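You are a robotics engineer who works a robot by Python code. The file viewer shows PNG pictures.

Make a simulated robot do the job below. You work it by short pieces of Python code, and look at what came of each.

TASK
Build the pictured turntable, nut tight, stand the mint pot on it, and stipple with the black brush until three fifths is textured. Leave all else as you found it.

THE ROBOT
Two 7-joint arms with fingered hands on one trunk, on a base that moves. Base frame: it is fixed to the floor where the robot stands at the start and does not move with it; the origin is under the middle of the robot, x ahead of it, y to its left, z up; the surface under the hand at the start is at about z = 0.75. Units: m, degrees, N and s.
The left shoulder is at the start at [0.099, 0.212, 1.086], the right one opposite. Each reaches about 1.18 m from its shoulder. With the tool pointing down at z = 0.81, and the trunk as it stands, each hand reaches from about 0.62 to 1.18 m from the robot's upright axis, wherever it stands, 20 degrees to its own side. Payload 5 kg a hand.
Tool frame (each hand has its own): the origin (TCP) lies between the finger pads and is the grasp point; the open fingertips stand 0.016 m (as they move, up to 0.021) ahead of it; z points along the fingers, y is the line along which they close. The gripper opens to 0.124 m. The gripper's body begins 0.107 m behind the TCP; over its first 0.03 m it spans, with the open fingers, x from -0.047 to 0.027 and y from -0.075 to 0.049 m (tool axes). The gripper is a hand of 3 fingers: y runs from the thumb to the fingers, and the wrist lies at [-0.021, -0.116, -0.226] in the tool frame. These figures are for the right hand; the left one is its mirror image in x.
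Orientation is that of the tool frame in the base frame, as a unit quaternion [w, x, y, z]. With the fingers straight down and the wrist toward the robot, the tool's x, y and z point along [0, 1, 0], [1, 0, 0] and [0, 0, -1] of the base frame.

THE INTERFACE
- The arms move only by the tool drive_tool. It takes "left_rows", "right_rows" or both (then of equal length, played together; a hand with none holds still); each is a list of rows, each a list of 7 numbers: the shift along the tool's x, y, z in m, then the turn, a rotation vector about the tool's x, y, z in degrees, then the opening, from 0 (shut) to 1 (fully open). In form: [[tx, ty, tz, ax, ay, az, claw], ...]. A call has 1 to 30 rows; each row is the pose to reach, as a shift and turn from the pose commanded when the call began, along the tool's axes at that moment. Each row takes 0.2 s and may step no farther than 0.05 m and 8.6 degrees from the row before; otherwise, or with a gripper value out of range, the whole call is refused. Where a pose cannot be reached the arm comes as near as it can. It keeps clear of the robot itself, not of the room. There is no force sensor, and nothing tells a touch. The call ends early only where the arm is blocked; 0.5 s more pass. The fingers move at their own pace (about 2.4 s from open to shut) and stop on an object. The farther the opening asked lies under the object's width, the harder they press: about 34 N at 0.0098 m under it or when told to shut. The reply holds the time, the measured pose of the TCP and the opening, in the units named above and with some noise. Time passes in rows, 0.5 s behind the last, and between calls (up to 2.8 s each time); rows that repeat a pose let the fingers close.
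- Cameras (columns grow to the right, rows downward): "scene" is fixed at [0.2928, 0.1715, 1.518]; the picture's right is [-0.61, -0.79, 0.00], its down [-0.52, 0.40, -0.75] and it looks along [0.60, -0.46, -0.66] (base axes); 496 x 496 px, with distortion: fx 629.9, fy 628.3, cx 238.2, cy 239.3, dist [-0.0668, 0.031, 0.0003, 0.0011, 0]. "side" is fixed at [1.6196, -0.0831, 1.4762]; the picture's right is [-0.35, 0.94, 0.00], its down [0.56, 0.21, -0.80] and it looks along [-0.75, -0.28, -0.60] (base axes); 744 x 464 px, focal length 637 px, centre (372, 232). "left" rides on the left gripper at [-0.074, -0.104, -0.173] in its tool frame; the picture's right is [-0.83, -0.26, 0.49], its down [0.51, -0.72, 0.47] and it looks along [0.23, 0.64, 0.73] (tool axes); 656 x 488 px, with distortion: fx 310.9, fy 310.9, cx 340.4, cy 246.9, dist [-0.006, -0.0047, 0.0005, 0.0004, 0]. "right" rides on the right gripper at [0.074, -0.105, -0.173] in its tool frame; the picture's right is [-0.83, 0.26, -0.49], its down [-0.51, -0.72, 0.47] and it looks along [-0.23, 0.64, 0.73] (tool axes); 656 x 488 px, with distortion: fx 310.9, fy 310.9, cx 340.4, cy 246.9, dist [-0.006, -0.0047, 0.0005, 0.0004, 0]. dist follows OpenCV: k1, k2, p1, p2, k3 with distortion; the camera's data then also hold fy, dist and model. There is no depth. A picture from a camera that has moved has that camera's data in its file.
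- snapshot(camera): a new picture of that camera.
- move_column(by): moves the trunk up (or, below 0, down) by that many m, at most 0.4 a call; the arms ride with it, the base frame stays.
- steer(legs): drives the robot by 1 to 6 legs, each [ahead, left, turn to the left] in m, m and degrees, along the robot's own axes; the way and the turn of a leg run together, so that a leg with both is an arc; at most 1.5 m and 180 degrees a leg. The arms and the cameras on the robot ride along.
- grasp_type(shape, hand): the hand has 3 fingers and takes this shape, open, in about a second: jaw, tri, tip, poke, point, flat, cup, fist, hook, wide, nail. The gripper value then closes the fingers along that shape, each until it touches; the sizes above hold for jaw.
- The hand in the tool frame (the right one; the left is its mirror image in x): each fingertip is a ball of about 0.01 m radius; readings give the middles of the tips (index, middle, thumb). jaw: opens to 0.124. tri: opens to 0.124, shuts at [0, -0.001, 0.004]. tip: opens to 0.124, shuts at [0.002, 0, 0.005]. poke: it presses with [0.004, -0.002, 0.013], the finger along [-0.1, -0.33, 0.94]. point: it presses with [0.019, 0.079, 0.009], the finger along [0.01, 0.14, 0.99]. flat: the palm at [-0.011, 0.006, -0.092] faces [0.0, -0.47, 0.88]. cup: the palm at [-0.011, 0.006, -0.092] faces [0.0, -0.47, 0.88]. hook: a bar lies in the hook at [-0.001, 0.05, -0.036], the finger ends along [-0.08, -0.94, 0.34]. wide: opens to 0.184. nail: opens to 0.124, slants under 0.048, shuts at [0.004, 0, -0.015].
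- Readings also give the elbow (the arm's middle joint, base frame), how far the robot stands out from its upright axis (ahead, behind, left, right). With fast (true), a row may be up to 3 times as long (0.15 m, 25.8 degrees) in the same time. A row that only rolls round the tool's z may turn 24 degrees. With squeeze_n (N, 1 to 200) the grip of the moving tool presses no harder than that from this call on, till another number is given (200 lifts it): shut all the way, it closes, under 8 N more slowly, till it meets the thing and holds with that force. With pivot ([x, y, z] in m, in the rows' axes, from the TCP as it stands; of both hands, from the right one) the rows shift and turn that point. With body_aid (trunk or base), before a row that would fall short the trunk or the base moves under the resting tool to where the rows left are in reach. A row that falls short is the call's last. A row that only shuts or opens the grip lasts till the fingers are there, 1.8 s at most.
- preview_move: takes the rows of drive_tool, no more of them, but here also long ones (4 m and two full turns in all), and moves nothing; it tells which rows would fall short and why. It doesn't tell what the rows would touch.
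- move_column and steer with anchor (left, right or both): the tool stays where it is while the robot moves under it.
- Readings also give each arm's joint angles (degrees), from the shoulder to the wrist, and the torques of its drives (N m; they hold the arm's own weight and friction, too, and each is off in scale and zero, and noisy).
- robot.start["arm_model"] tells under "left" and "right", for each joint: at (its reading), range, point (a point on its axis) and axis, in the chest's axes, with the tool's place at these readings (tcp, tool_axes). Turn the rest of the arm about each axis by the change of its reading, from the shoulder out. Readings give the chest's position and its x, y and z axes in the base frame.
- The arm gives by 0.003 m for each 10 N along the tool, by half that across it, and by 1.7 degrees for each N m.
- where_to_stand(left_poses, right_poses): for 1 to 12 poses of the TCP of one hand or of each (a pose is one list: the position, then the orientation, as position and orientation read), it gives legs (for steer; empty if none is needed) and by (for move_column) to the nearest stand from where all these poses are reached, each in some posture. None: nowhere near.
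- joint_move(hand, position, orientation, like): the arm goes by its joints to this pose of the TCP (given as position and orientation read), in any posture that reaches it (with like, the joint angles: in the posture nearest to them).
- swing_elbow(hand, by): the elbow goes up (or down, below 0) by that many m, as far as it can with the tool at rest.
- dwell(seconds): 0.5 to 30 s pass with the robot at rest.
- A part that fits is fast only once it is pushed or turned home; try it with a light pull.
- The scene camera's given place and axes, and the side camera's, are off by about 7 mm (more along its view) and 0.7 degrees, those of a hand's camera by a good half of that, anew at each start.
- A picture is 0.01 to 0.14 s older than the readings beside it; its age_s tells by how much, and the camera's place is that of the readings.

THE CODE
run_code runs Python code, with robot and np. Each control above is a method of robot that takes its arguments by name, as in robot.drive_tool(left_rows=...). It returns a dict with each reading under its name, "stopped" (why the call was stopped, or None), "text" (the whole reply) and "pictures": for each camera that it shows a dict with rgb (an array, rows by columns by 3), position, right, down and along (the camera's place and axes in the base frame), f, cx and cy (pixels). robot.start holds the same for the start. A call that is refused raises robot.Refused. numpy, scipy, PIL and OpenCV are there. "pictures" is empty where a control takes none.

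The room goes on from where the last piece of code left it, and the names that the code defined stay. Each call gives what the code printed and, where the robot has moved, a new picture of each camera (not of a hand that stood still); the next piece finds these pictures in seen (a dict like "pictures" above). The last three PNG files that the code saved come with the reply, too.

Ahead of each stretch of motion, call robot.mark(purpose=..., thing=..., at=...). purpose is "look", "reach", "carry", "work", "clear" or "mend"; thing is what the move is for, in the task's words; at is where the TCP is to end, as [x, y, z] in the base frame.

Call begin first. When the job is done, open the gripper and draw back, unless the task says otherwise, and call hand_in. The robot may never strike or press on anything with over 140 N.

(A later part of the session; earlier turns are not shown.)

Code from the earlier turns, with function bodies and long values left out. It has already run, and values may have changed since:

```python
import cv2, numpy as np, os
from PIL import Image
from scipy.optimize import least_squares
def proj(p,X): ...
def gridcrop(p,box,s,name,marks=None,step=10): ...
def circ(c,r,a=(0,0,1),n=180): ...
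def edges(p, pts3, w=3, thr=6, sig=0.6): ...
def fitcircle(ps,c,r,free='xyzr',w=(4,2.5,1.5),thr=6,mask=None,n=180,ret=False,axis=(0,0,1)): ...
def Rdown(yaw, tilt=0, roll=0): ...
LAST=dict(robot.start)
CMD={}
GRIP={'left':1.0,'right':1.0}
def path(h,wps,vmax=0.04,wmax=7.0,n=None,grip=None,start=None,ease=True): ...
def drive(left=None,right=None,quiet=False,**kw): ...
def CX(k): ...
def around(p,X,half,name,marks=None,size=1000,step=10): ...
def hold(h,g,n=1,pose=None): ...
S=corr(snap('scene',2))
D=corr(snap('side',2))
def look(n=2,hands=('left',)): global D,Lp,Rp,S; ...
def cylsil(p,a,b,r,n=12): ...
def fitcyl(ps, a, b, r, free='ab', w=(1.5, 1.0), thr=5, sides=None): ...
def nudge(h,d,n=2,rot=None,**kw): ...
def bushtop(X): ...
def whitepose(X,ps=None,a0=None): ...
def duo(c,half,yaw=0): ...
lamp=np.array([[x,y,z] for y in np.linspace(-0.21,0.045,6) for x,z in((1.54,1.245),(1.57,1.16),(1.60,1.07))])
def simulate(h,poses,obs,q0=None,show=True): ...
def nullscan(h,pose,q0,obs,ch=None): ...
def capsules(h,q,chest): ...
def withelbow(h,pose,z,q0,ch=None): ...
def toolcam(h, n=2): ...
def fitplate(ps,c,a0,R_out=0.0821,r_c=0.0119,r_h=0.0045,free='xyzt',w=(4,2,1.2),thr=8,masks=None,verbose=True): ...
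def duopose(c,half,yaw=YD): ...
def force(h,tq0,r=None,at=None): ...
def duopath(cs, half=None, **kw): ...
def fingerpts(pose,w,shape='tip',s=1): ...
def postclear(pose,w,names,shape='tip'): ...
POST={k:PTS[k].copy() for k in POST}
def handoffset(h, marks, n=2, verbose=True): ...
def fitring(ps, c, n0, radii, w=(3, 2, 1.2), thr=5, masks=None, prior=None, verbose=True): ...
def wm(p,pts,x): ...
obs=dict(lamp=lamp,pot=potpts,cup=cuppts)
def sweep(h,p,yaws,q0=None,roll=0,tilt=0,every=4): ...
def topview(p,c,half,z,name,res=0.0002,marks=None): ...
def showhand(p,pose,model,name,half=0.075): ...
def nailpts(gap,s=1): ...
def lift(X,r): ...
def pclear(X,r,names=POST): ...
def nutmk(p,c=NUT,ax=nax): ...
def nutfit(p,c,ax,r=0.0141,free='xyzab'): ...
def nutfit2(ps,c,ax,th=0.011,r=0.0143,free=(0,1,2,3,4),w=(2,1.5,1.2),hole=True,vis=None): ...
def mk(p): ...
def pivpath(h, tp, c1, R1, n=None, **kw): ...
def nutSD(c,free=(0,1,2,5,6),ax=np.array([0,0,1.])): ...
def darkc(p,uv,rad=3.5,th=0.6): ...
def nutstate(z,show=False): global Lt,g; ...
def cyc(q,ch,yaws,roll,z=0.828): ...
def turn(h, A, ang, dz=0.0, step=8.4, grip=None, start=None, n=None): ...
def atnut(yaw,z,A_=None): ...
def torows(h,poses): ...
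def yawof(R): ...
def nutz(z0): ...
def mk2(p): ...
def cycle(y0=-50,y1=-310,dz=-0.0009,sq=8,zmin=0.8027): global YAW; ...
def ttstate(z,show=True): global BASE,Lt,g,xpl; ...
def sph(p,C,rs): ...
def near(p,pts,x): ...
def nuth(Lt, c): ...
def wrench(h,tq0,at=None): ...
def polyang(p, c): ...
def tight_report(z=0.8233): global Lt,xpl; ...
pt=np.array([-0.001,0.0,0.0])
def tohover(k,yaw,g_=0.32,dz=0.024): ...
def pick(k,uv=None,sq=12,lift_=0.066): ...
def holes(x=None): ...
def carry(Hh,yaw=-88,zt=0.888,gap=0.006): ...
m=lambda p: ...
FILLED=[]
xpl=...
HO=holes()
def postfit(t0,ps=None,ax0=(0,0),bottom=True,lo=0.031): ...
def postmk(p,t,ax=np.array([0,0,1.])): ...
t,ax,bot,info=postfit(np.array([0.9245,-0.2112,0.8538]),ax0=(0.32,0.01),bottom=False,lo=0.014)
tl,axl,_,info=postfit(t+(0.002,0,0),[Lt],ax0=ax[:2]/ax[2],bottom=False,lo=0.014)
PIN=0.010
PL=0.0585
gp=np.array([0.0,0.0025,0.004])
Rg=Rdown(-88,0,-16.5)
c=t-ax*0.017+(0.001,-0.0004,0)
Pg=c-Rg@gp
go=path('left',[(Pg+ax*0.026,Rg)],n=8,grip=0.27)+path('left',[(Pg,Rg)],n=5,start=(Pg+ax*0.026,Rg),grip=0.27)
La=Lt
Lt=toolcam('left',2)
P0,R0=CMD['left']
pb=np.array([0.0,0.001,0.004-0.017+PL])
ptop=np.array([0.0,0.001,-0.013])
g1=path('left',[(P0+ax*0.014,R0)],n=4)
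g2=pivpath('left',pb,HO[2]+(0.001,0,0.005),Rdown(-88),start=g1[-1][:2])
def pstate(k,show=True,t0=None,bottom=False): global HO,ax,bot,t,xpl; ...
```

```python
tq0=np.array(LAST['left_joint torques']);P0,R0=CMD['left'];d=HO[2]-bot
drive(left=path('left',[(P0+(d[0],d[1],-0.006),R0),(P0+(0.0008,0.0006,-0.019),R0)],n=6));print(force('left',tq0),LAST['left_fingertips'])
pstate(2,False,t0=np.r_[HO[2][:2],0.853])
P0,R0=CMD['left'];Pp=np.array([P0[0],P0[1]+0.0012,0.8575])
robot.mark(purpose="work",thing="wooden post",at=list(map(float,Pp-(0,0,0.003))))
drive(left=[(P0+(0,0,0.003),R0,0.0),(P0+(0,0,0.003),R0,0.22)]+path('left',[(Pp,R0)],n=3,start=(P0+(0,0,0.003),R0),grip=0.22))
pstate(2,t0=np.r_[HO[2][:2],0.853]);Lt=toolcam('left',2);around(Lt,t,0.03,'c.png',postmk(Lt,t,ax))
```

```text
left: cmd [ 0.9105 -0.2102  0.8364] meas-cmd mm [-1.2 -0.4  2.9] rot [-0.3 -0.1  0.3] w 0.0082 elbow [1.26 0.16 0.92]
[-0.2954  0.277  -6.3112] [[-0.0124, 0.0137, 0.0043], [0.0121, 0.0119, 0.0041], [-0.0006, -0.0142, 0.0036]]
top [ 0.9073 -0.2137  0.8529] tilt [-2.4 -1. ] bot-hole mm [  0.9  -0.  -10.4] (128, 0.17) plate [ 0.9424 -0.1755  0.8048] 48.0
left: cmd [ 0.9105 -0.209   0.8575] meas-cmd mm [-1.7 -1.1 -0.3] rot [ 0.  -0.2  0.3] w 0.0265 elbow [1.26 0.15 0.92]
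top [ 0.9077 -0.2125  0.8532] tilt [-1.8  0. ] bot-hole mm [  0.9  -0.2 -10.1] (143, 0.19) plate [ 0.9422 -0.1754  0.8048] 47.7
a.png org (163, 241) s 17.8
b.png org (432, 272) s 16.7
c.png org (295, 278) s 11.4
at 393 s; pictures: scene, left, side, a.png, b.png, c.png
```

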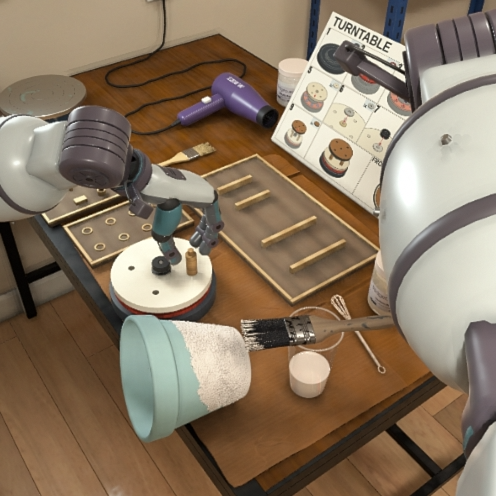

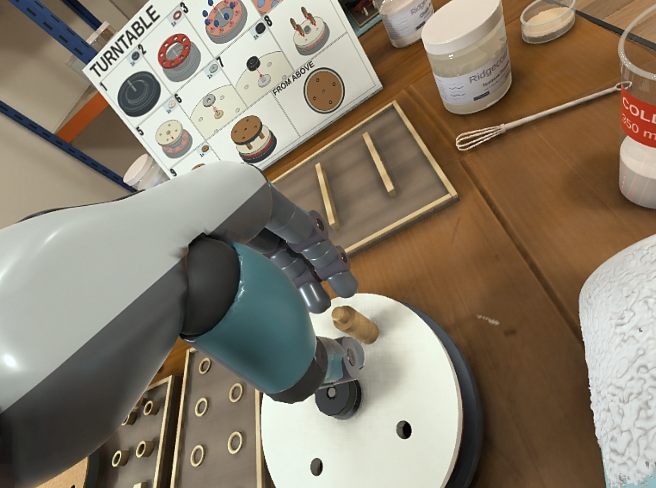

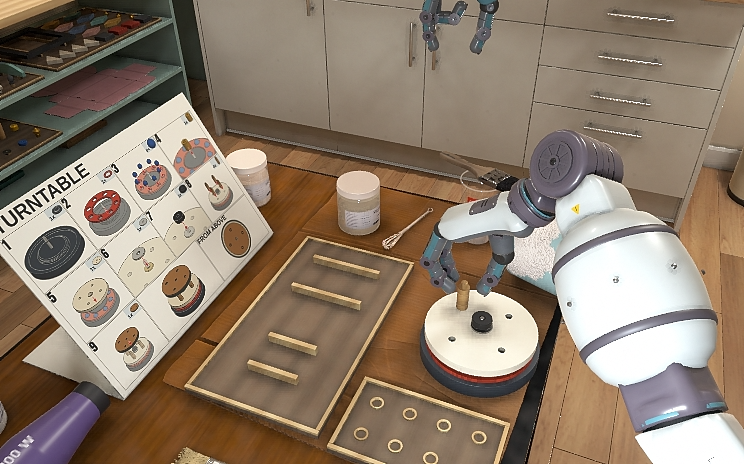

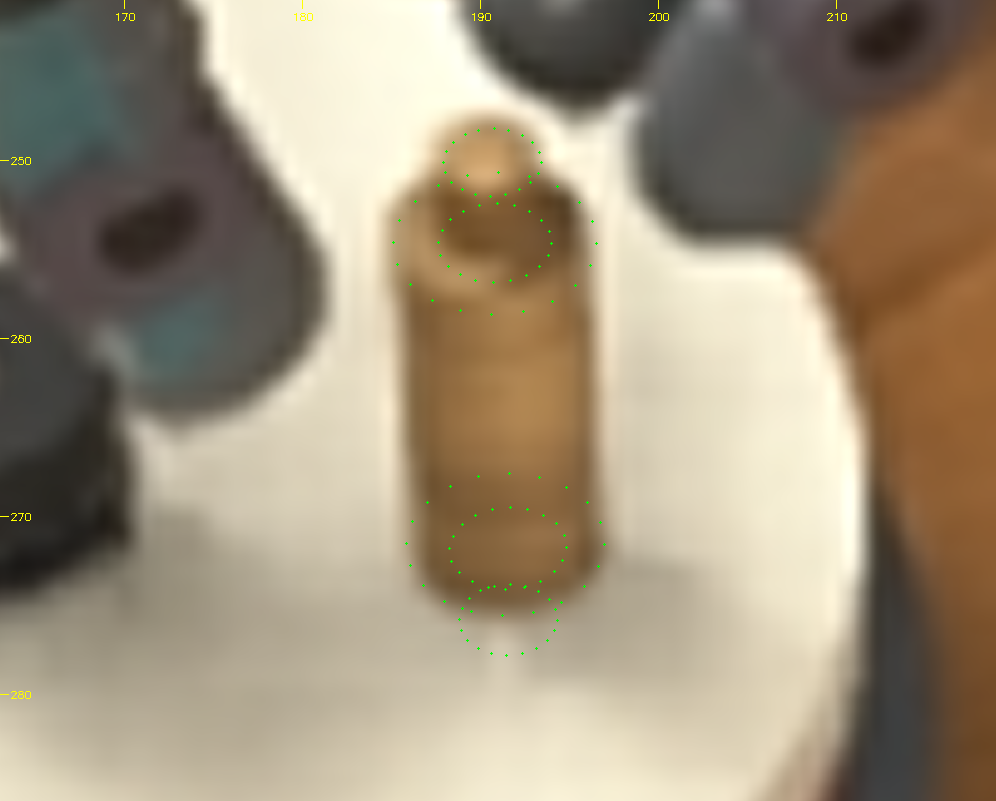

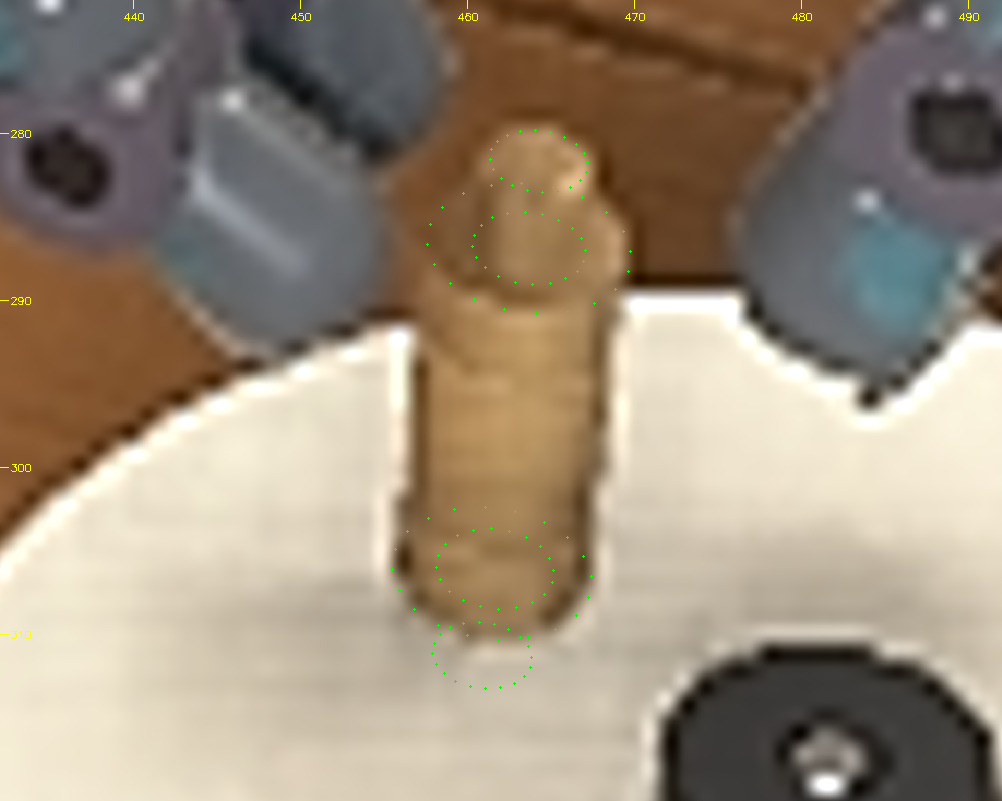

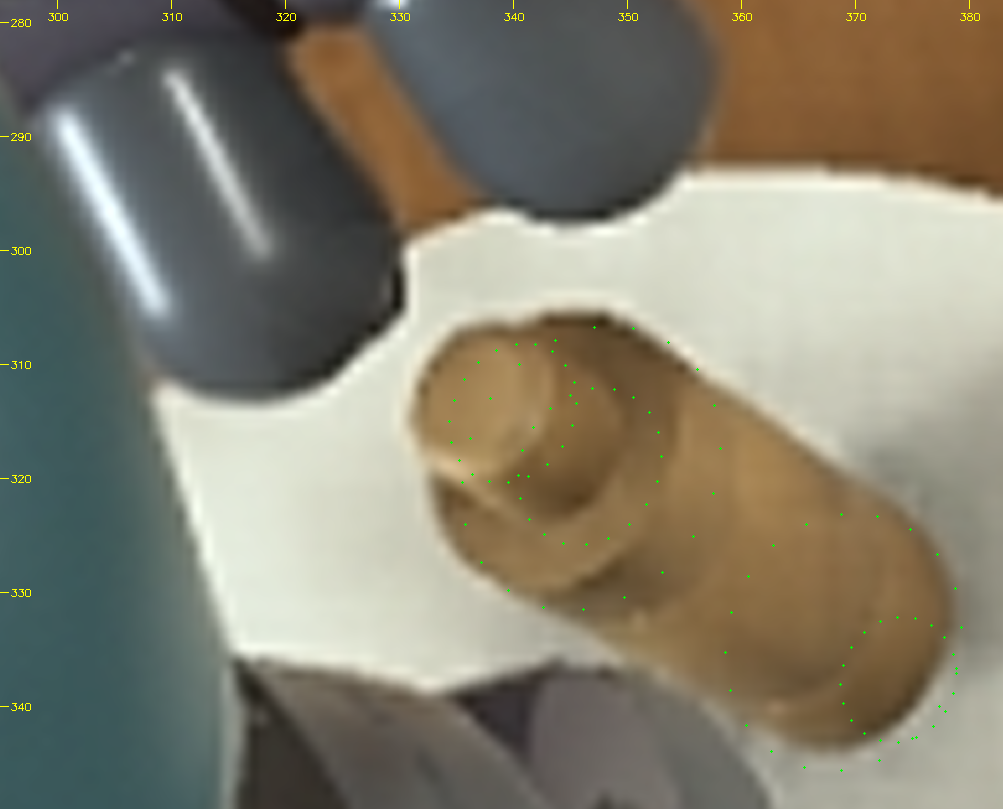

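```python
P0,R0=CMD['left'];tq0=np.array(LAST['left_joint torques'])
drive(left=[(P0+(-0.0007,0,-0.0012),R0,0.0)]*2,squeeze_n=12);print(force('left',tq0),LAST['left_fingertips'])
drive(left=path('left',[(P0+(-0.0007,0,-0.013),R0)],n=4));print(force('left',tq0),LAST['left_fingertips'])
pstate(2,t0=np.r_[HO[2][:2],0.8525]);Lt=toolcam('left',2);around(Lt,t,0.03,'c.png')
```

```text
left: cmd [ 0.9098 -0.209   0.8563] meas-cmd mm [-1.8  0.3 -0. ] rot [ 0.  -0.2  0.3] w 0.0079 elbow [1.26 0.15 0.92]
[-0.6275 -0.1439 -0.0076] [[-0.014, 0.0102, 0.0048], [0.0129, 0.0136, 0.0055], [-0.0001, -0.0157, 0.0039]]
left: cmd [ 0.9098 -0.209   0.8445] meas-cmd mm [-3.1 -1.6 10.6] rot [-0.6 -0.1  0.2] w 0.0028 elbow [1.26 0.15 0.92]
[  1.9461   1.7134 -19.3632] [[-0.0137, 0.0082, 0.0049], [0.0122, 0.012, 0.0043], [-0.0003, -0.0131, 0.0029]]
top [ 0.9088 -0.2102  0.8529] tilt [0.9 0.4] bot-hole mm [ -0.4   0.5 -10.4] (140, 0.18) plate [ 0.9427 -0.1748  0.8048] 46.5
a.png org (161, 241) s 17.8
b.png org (433, 273) s 16.7
c.png org (282, 275) s 10.8
at 395 s; pictures: scene, left, side, a.png, b.png, c.png
```

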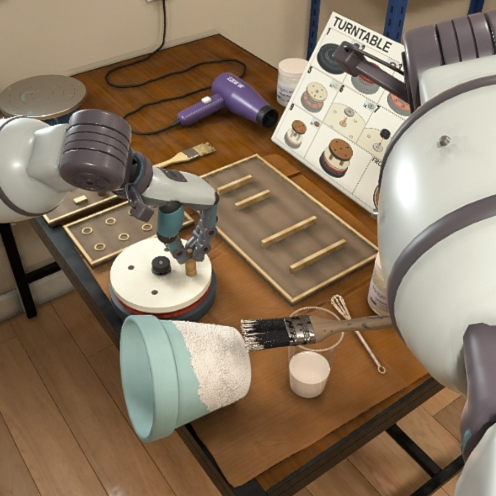

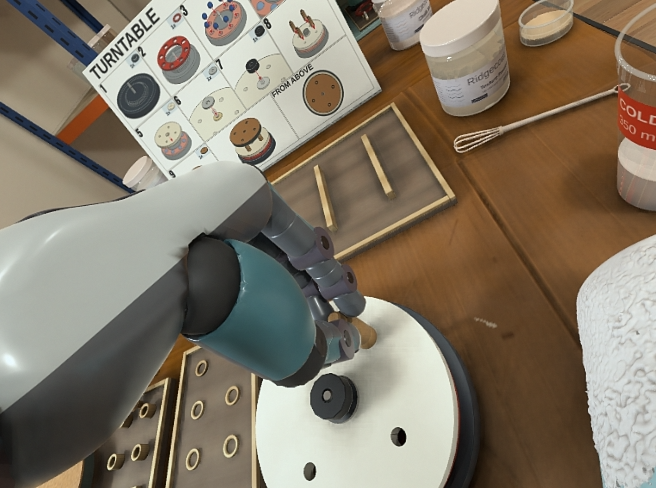

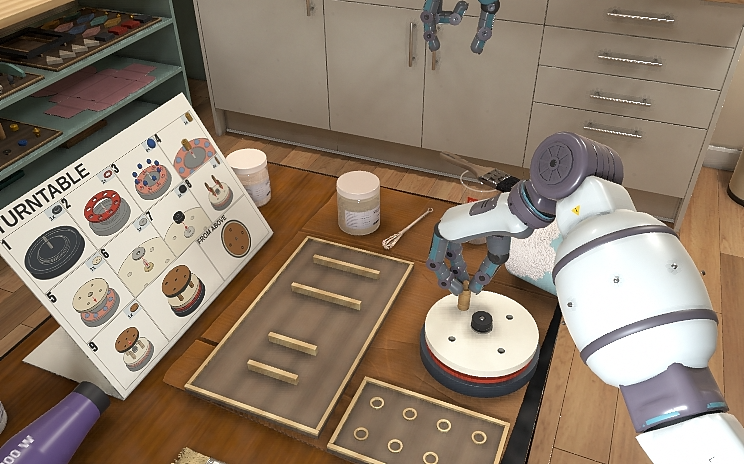

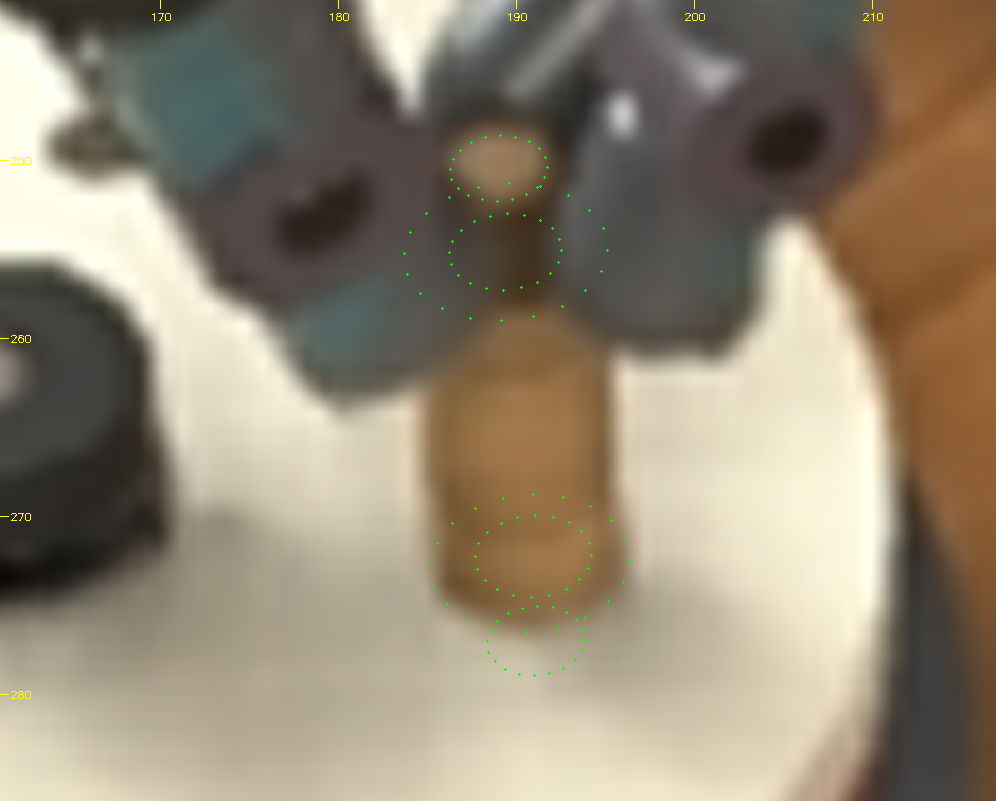

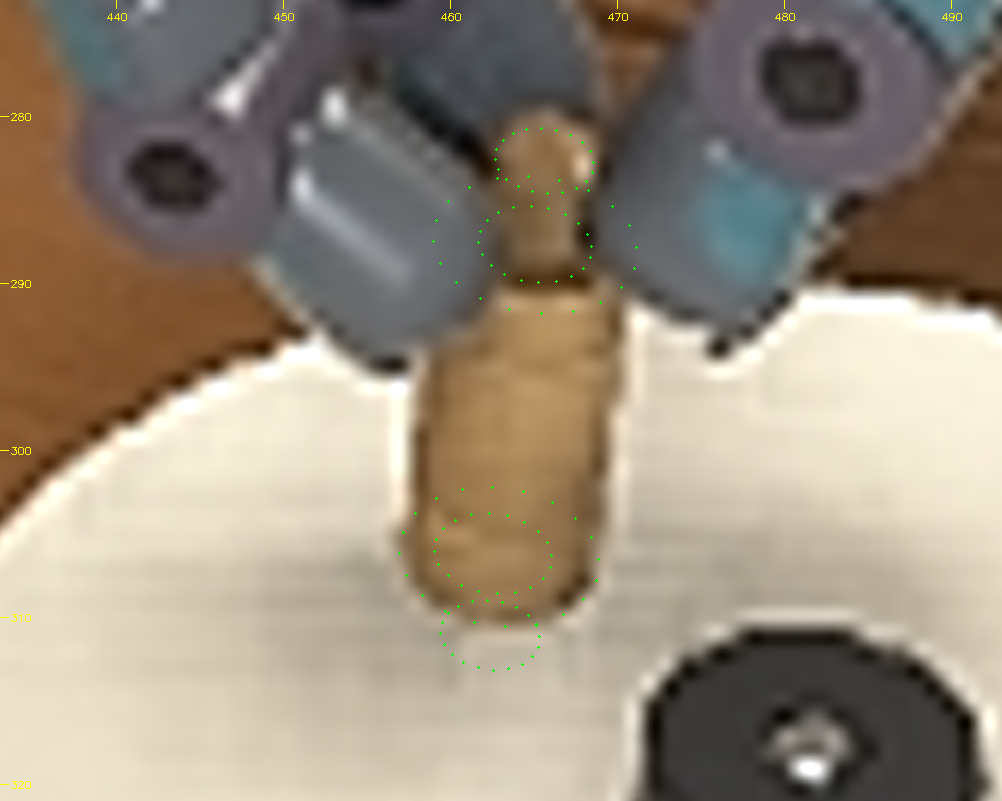

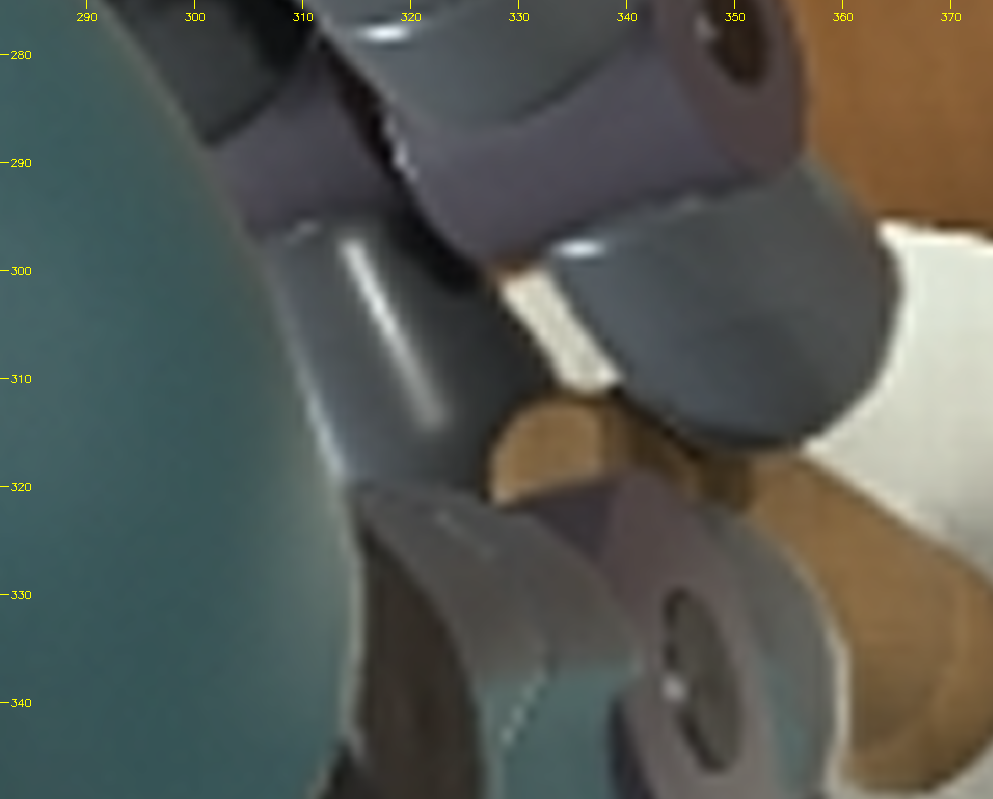

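```python
P0,R0=CMD['left']
drive(left=path('left',[(P0+(0,0,-0.005),R0)],n=2));print(force('left',tq0),LAST['left_fingertips'])
drive(left=path('left',[(np.r_[P0[:2],0.8602],R0)],n=5));print(force('left',tq0),LAST['left_fingertips'])
pstate(2,t0=np.r_[HO[2][:2],0.855])
```

```text
left: cmd [ 0.9098 -0.209   0.8395] meas-cmd mm [-3.6 -0.7 14.6] rot [-0.8 -0.1  0.2] w 0.0029 elbow [1.26 0.15 0.92]
[  1.2313   1.4464 -27.4044] [[-0.0137, 0.0082, 0.0049], [0.0122, 0.012, 0.0043], [-0.0002, -0.0142, 0.0032]]
left: cmd [ 0.9098 -0.209   0.8602] meas-cmd mm [-1.2  0.2 -0.3] rot [-0.2 -0.5  0.3] w 0.0003 elbow [1.26 0.15 0.92]
[-0.6764 -0.0796 -0.499 ] [[-0.0115, 0.0039, 0.0039], [0.0131, 0.0114, 0.0039], [-0.0013, -0.0095, 0.003]]
top [ 0.9115 -0.2126  0.8552] tilt [ 8.1 -7.5] bot-hole mm [-0.5  1.2 -7.1] (127, 0.18) plate [ 0.9419 -0.1738  0.8048] 40.3
a.png org (161, 239) s 17.8
b.png org (432, 273) s 16.6
at 398 s; pictures: scene, left, side, a.png, b.png
```

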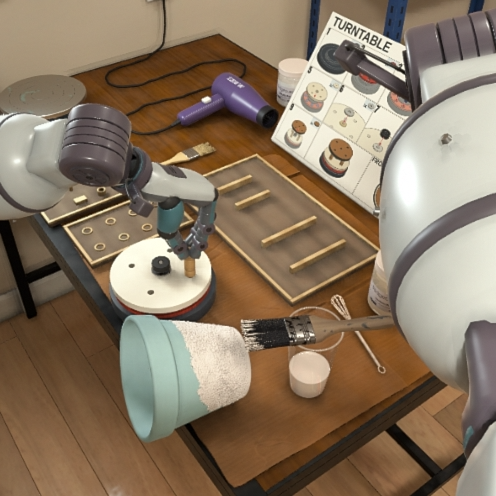

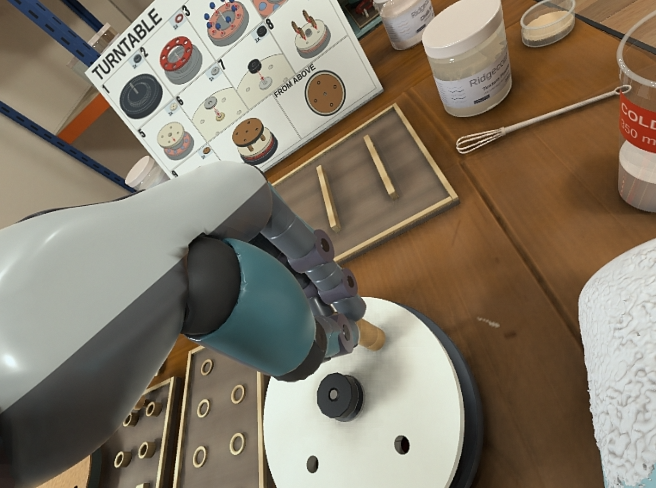

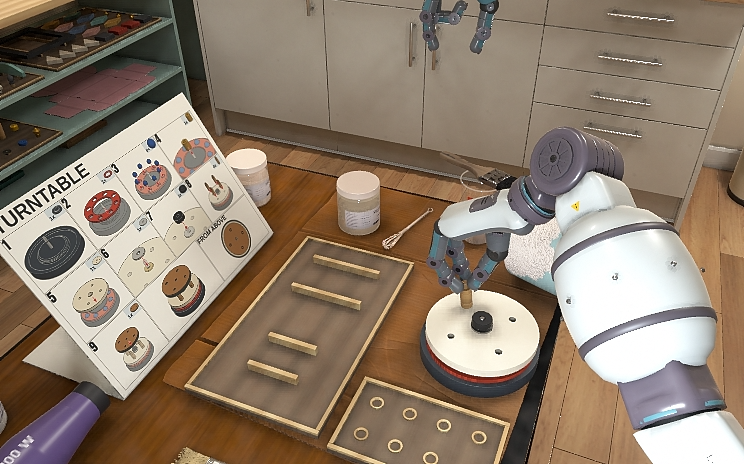

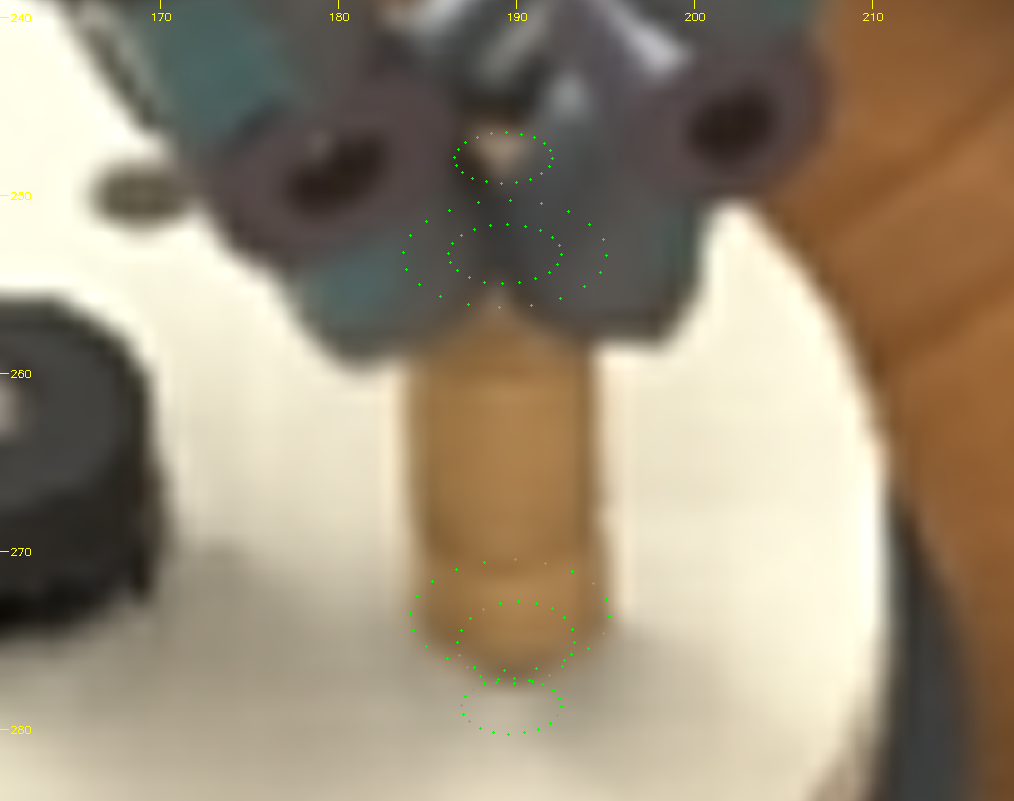

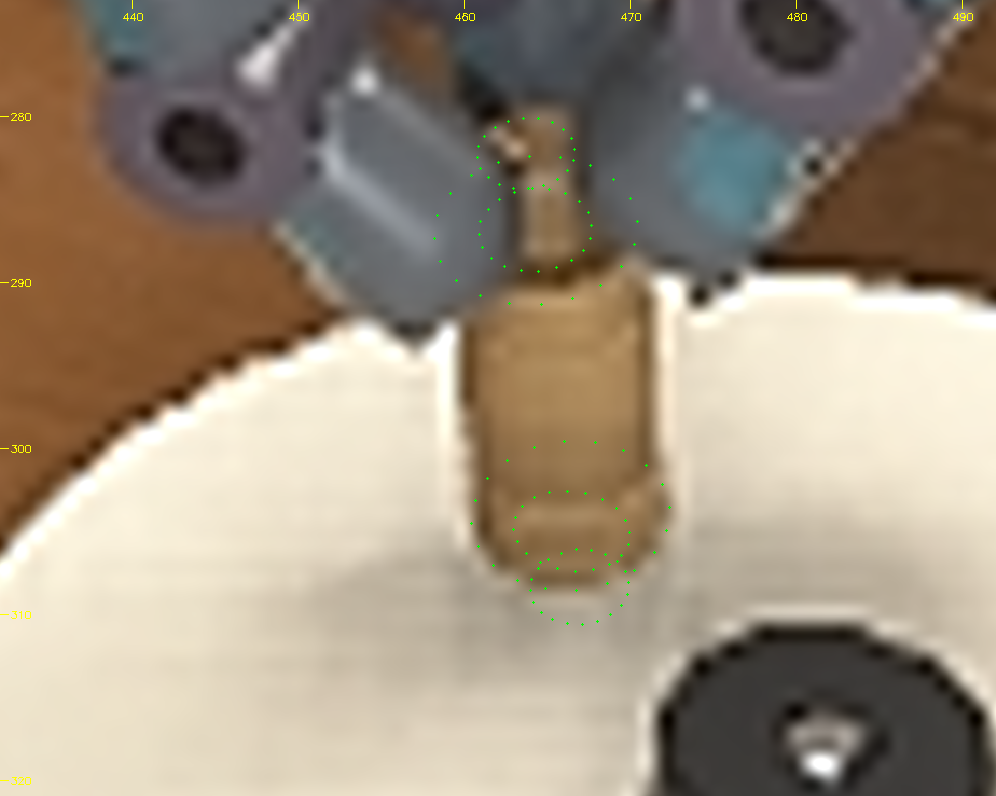

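```python
P0,R0=CMD['left'];d=HO[2]-t
robot.mark(purpose="mend",thing="wooden post",at=[float(HO[2][0]),float(HO[2][1]),0.84])
P1=P0+(0.8*d[0],0.8*d[1],-0.006)
drive(left=path('left',[(P1,R0)],n=3)+[(P1,R0,0.25)]*2,squeeze_n=6)
pstate(2,t0=np.r_[HO[2][:2],0.853]);Lt=toolcam('left',3);around(Lt,t,0.03,'c.png',postmk(Lt,t,ax))
```

```text
left: cmd [ 0.9036 -0.2039  0.8542] meas-cmd mm [-0.7 -0.2  1. ] rot [-0.1 -0.5  0.3] w 0.0293 elbow [1.25 0.15 0.92]
top [ 0.9041 -0.2062  0.8535] tilt [-0.5  0.2] bot-hole mm [ 0.8 -0.4 -9.8] (144, 0.22) plate [ 0.9427 -0.1746  0.8049] 38.9
a.png org (161, 243) s 17.7
b.png org (437, 272) s 16.7
c.png org (289, 280) s 11.2
at 400 s; pictures: scene, left, side, a.png, b.png, c.png
```

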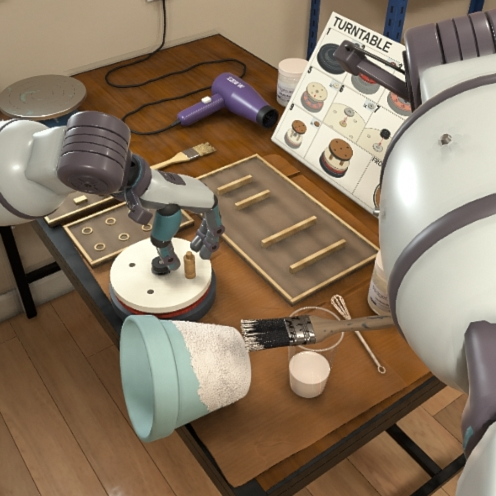

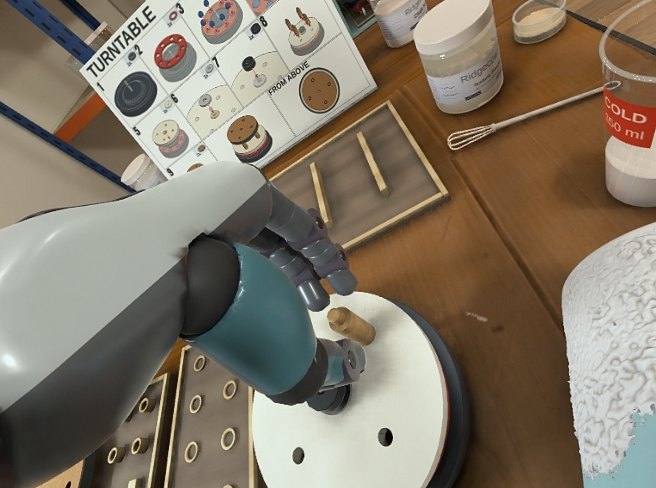

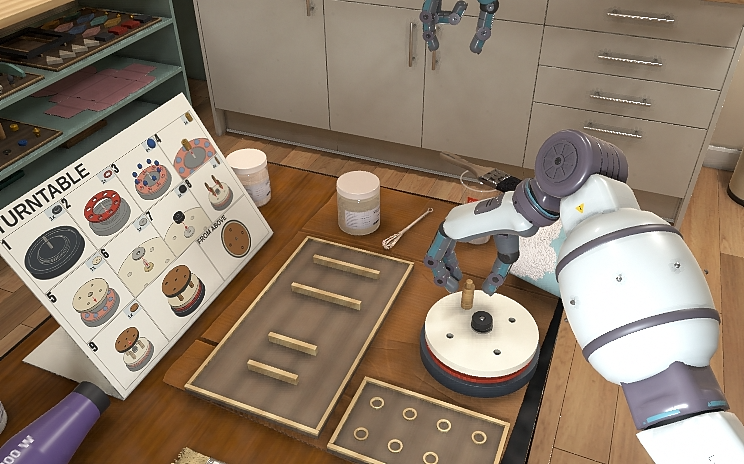

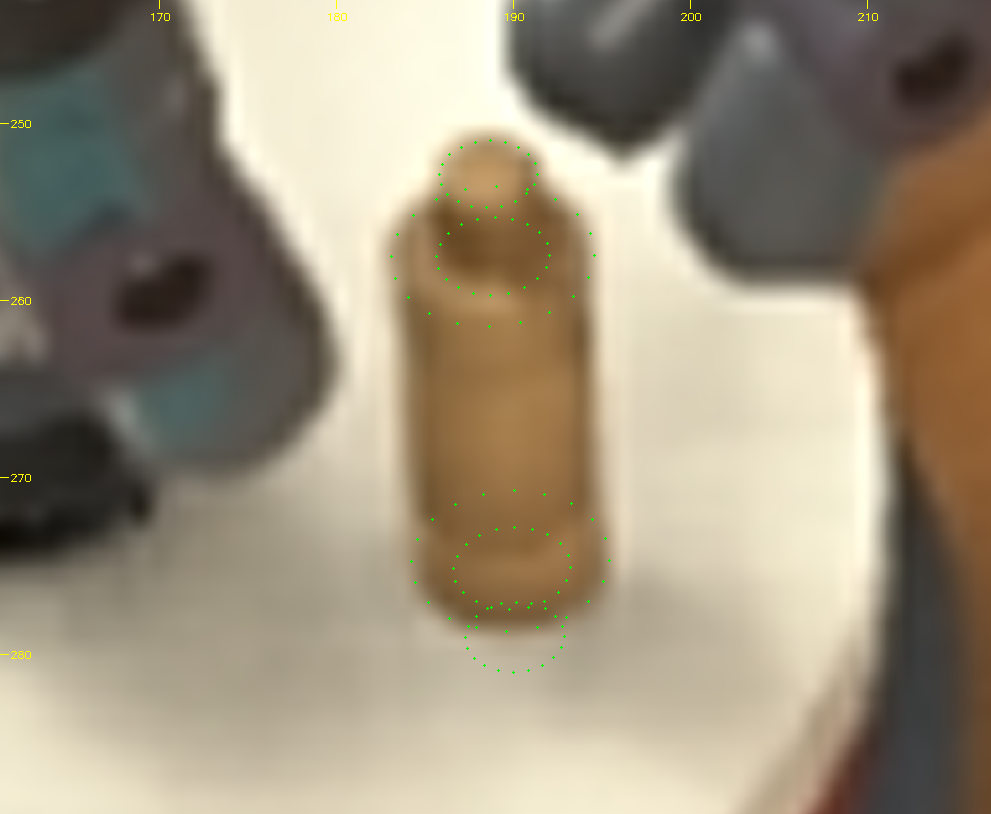

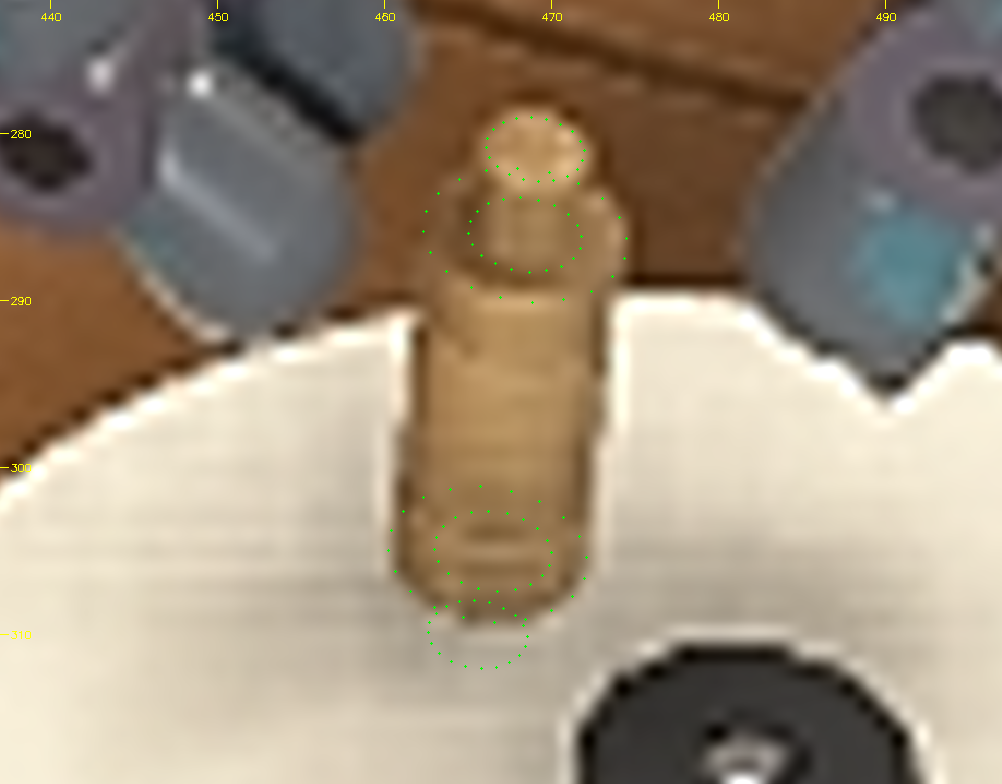

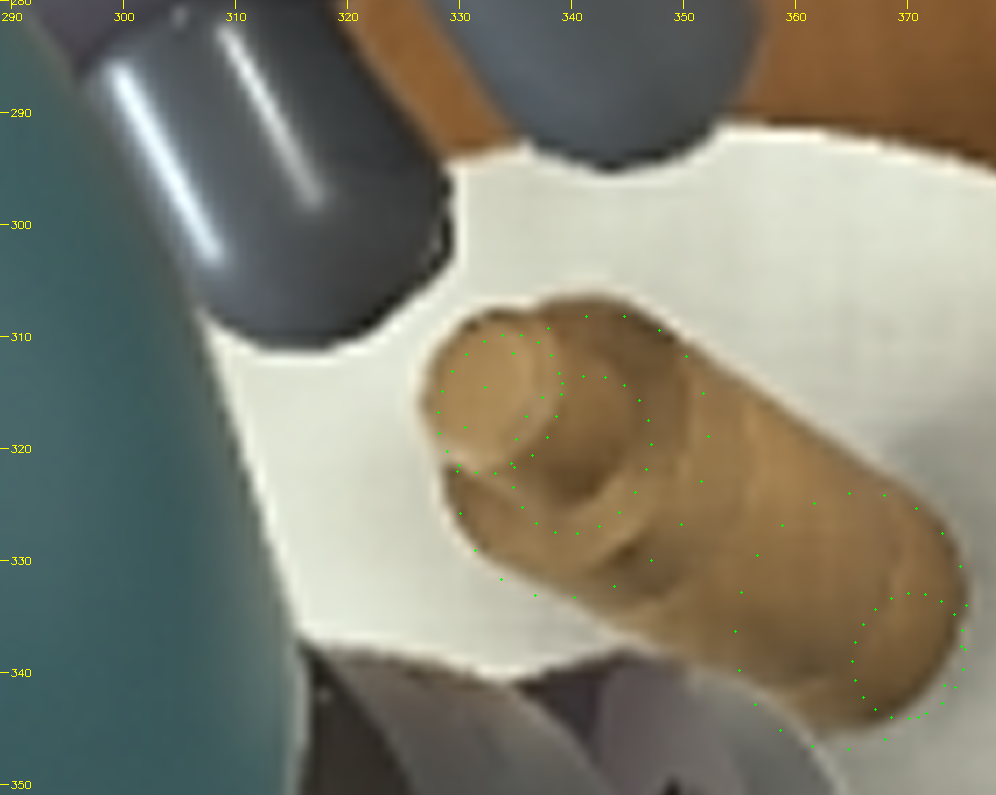

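```python
import inspect
print(CMD, GRIP)
S,D,Lp,Rp=look(1,('left',)) if False else (None,None,None,None)
```

```text
{'left': (array([ 0.9036, -0.2039,  0.8542]), array([[ 0.9994,  0.0349,  0.    ],
       [ 0.0349, -0.9994,  0.    ],
       [ 0.    , -0.    , -1.    ]])), 'right': (array([ 0.5953, -0.328 ,  1.0916]), array([[ 0.976 ,  0.1716,  0.1343],
       [ 0.1703, -0.9852,  0.0216],
       [ 0.136 ,  0.0018, -0.9907]]))} {'left': 0.25, 'right': 0.4}
at 400 s; pictures: none, as the robot has not moved
```

```python
look(2,('left',))
Image.fromarray(np.hstack([np.pad(S['rgb'],((0,0),(0,0),(0,0))),np.pad(D['rgb'],((0,32),(0,0),(0,0)))])).save('a.png')
Image.fromarray(Lp['rgb']).save('b.png')
print(POST,pt,ptop,FILLED,PL,PIN)
```

```text
{'P1': array([ 1.2413, -0.2187,  0.8189]), 'P2': array([ 1.2659, -0.2807,  0.8162]), 'P3': array([ 1.3216, -0.3153,  0.8077]), 'P4': array([ 1.3973, -0.3329,  0.8087])} [-0.001  0.     0.   ] [ 0.     0.001 -0.013] [] 0.0585 0.01
at 400 s; pictures: a.png, b.png
```

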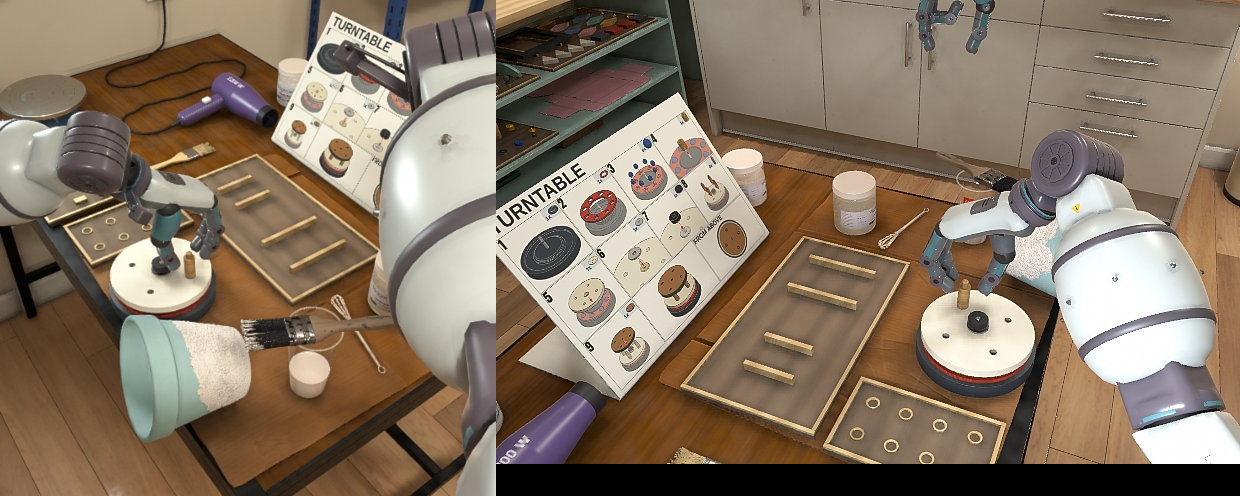

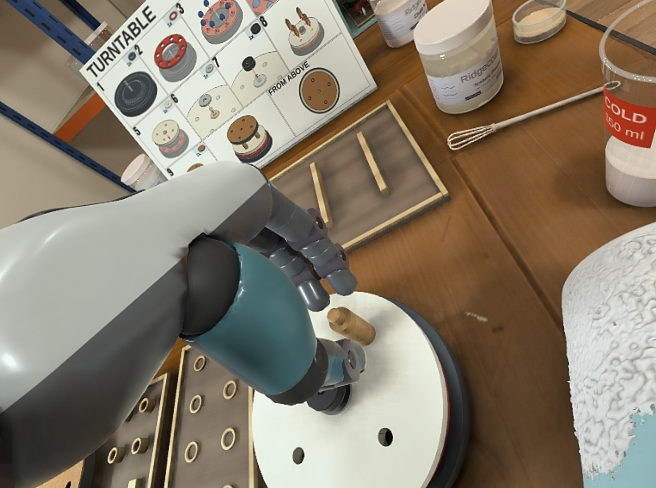

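```python
FILLED=[2];POST['P1']=np.array([0.9041,-0.2062,0.8535])
pt=np.array([0,0.002,0.0])
def tohover(k,yaw,g_=0.32,dz=0.024,rise=0.03):
    R=Rdown(yaw);Hh=POST[k]+(0,0,dz)-R@pt;P0,R0=CMD['left'];zt=max(0.884,P0[2]+rise)
    a=P0+0.2*(Hh-P0);b=P0+0.82*(Hh-P0)
    ps=path('left',[((P0[0],P0[1],zt),R0),((a[0],a[1],zt+0.008),None),((b[0],b[1],Hh[2]+0.022),R),(Hh,R)],vmax=0.04)
    ps=[(p,R_,g if p[2]<zt-0.002 and i<5 else g_) for i,(p,R_,g) in enumerate(ps)]
    simulate('left',ps,dict(lamp=lamp));return ps
ps=tohover('P2',-85)
for p,R,g in ps: print(p.round(3),g,round(postclear((p,R),0.01+g*0.062,['P2','P3','P4'],'tri'),3))
```

```text
left q [ 43.  55. -23. 103.  40. -65.  32.] err 0.0002 elbow [1.43 0.25 1.03] xmax 1.43 {'lamp': 0.123}
[ 0.904 -0.204  0.869] 0.25 0.333
[ 0.921 -0.208  0.889] 0.32 0.318
[ 0.956 -0.215  0.892] 0.32 0.285
[ 0.99  -0.222  0.892] 0.32 0.251
[ 1.024 -0.229  0.89 ] 0.32 0.218
[ 1.058 -0.236  0.887] 0.32 0.184
[ 1.092 -0.243  0.883] 0.32 0.15
[ 1.126 -0.25   0.877] 0.32 0.117
[ 1.159 -0.257  0.871] 0.32 0.084
[ 1.193 -0.264  0.864] 0.32 0.054
[ 1.226 -0.27   0.855] 0.32 0.029
[ 1.255 -0.277  0.844] 0.32 0.019
[ 1.266 -0.279  0.84 ] 0.32 0.018
at 400 s; pictures: none, as the robot has not moved
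```

```python
robot.mark(purpose="reach",thing="wooden post",at=[1.266,-0.279,0.803])
drive(left=ps)
Lt=toolcam('left',2);look(2,())
t=POST['P2'];x,info=fitcircle([Lt],t.copy(),0.0037,'xy',w=(1.5,1.0),thr=4);print(x,info)
around(Lt,t-(0,0,0.02),0.04,'a.png',proj(Lt,circ(x[:3],0.0037,n=16)))
around(D,t-(0,0,0.01),0.06,'b.png',proj(D,circ(t,0.0037,n=16)))
print(LAST['left_position'],LAST['left_fingertips'])
```

```text
left: cmd [ 1.2657 -0.2787  0.8402] meas-cmd mm [ 0.8 -1.8  1.1] rot [ 0.3 -0.1  0.2] w 0.0383 elbow [1.42 0.25 1.02]
[ 1.2649 -0.2808  0.8162  0.0037] (86, 0.32)
a.png org (311, 292) s 9.7
b.png org (271, 453) s 9.4
[1.2665, -0.2805, 0.8413] [[-0.0124, 0.0293, 0.0049], [0.013, 0.0291, 0.005], [0.0, -0.0315, 0.0043]]
at 403 s; pictures: scene, left, side, a.png, b.png
```

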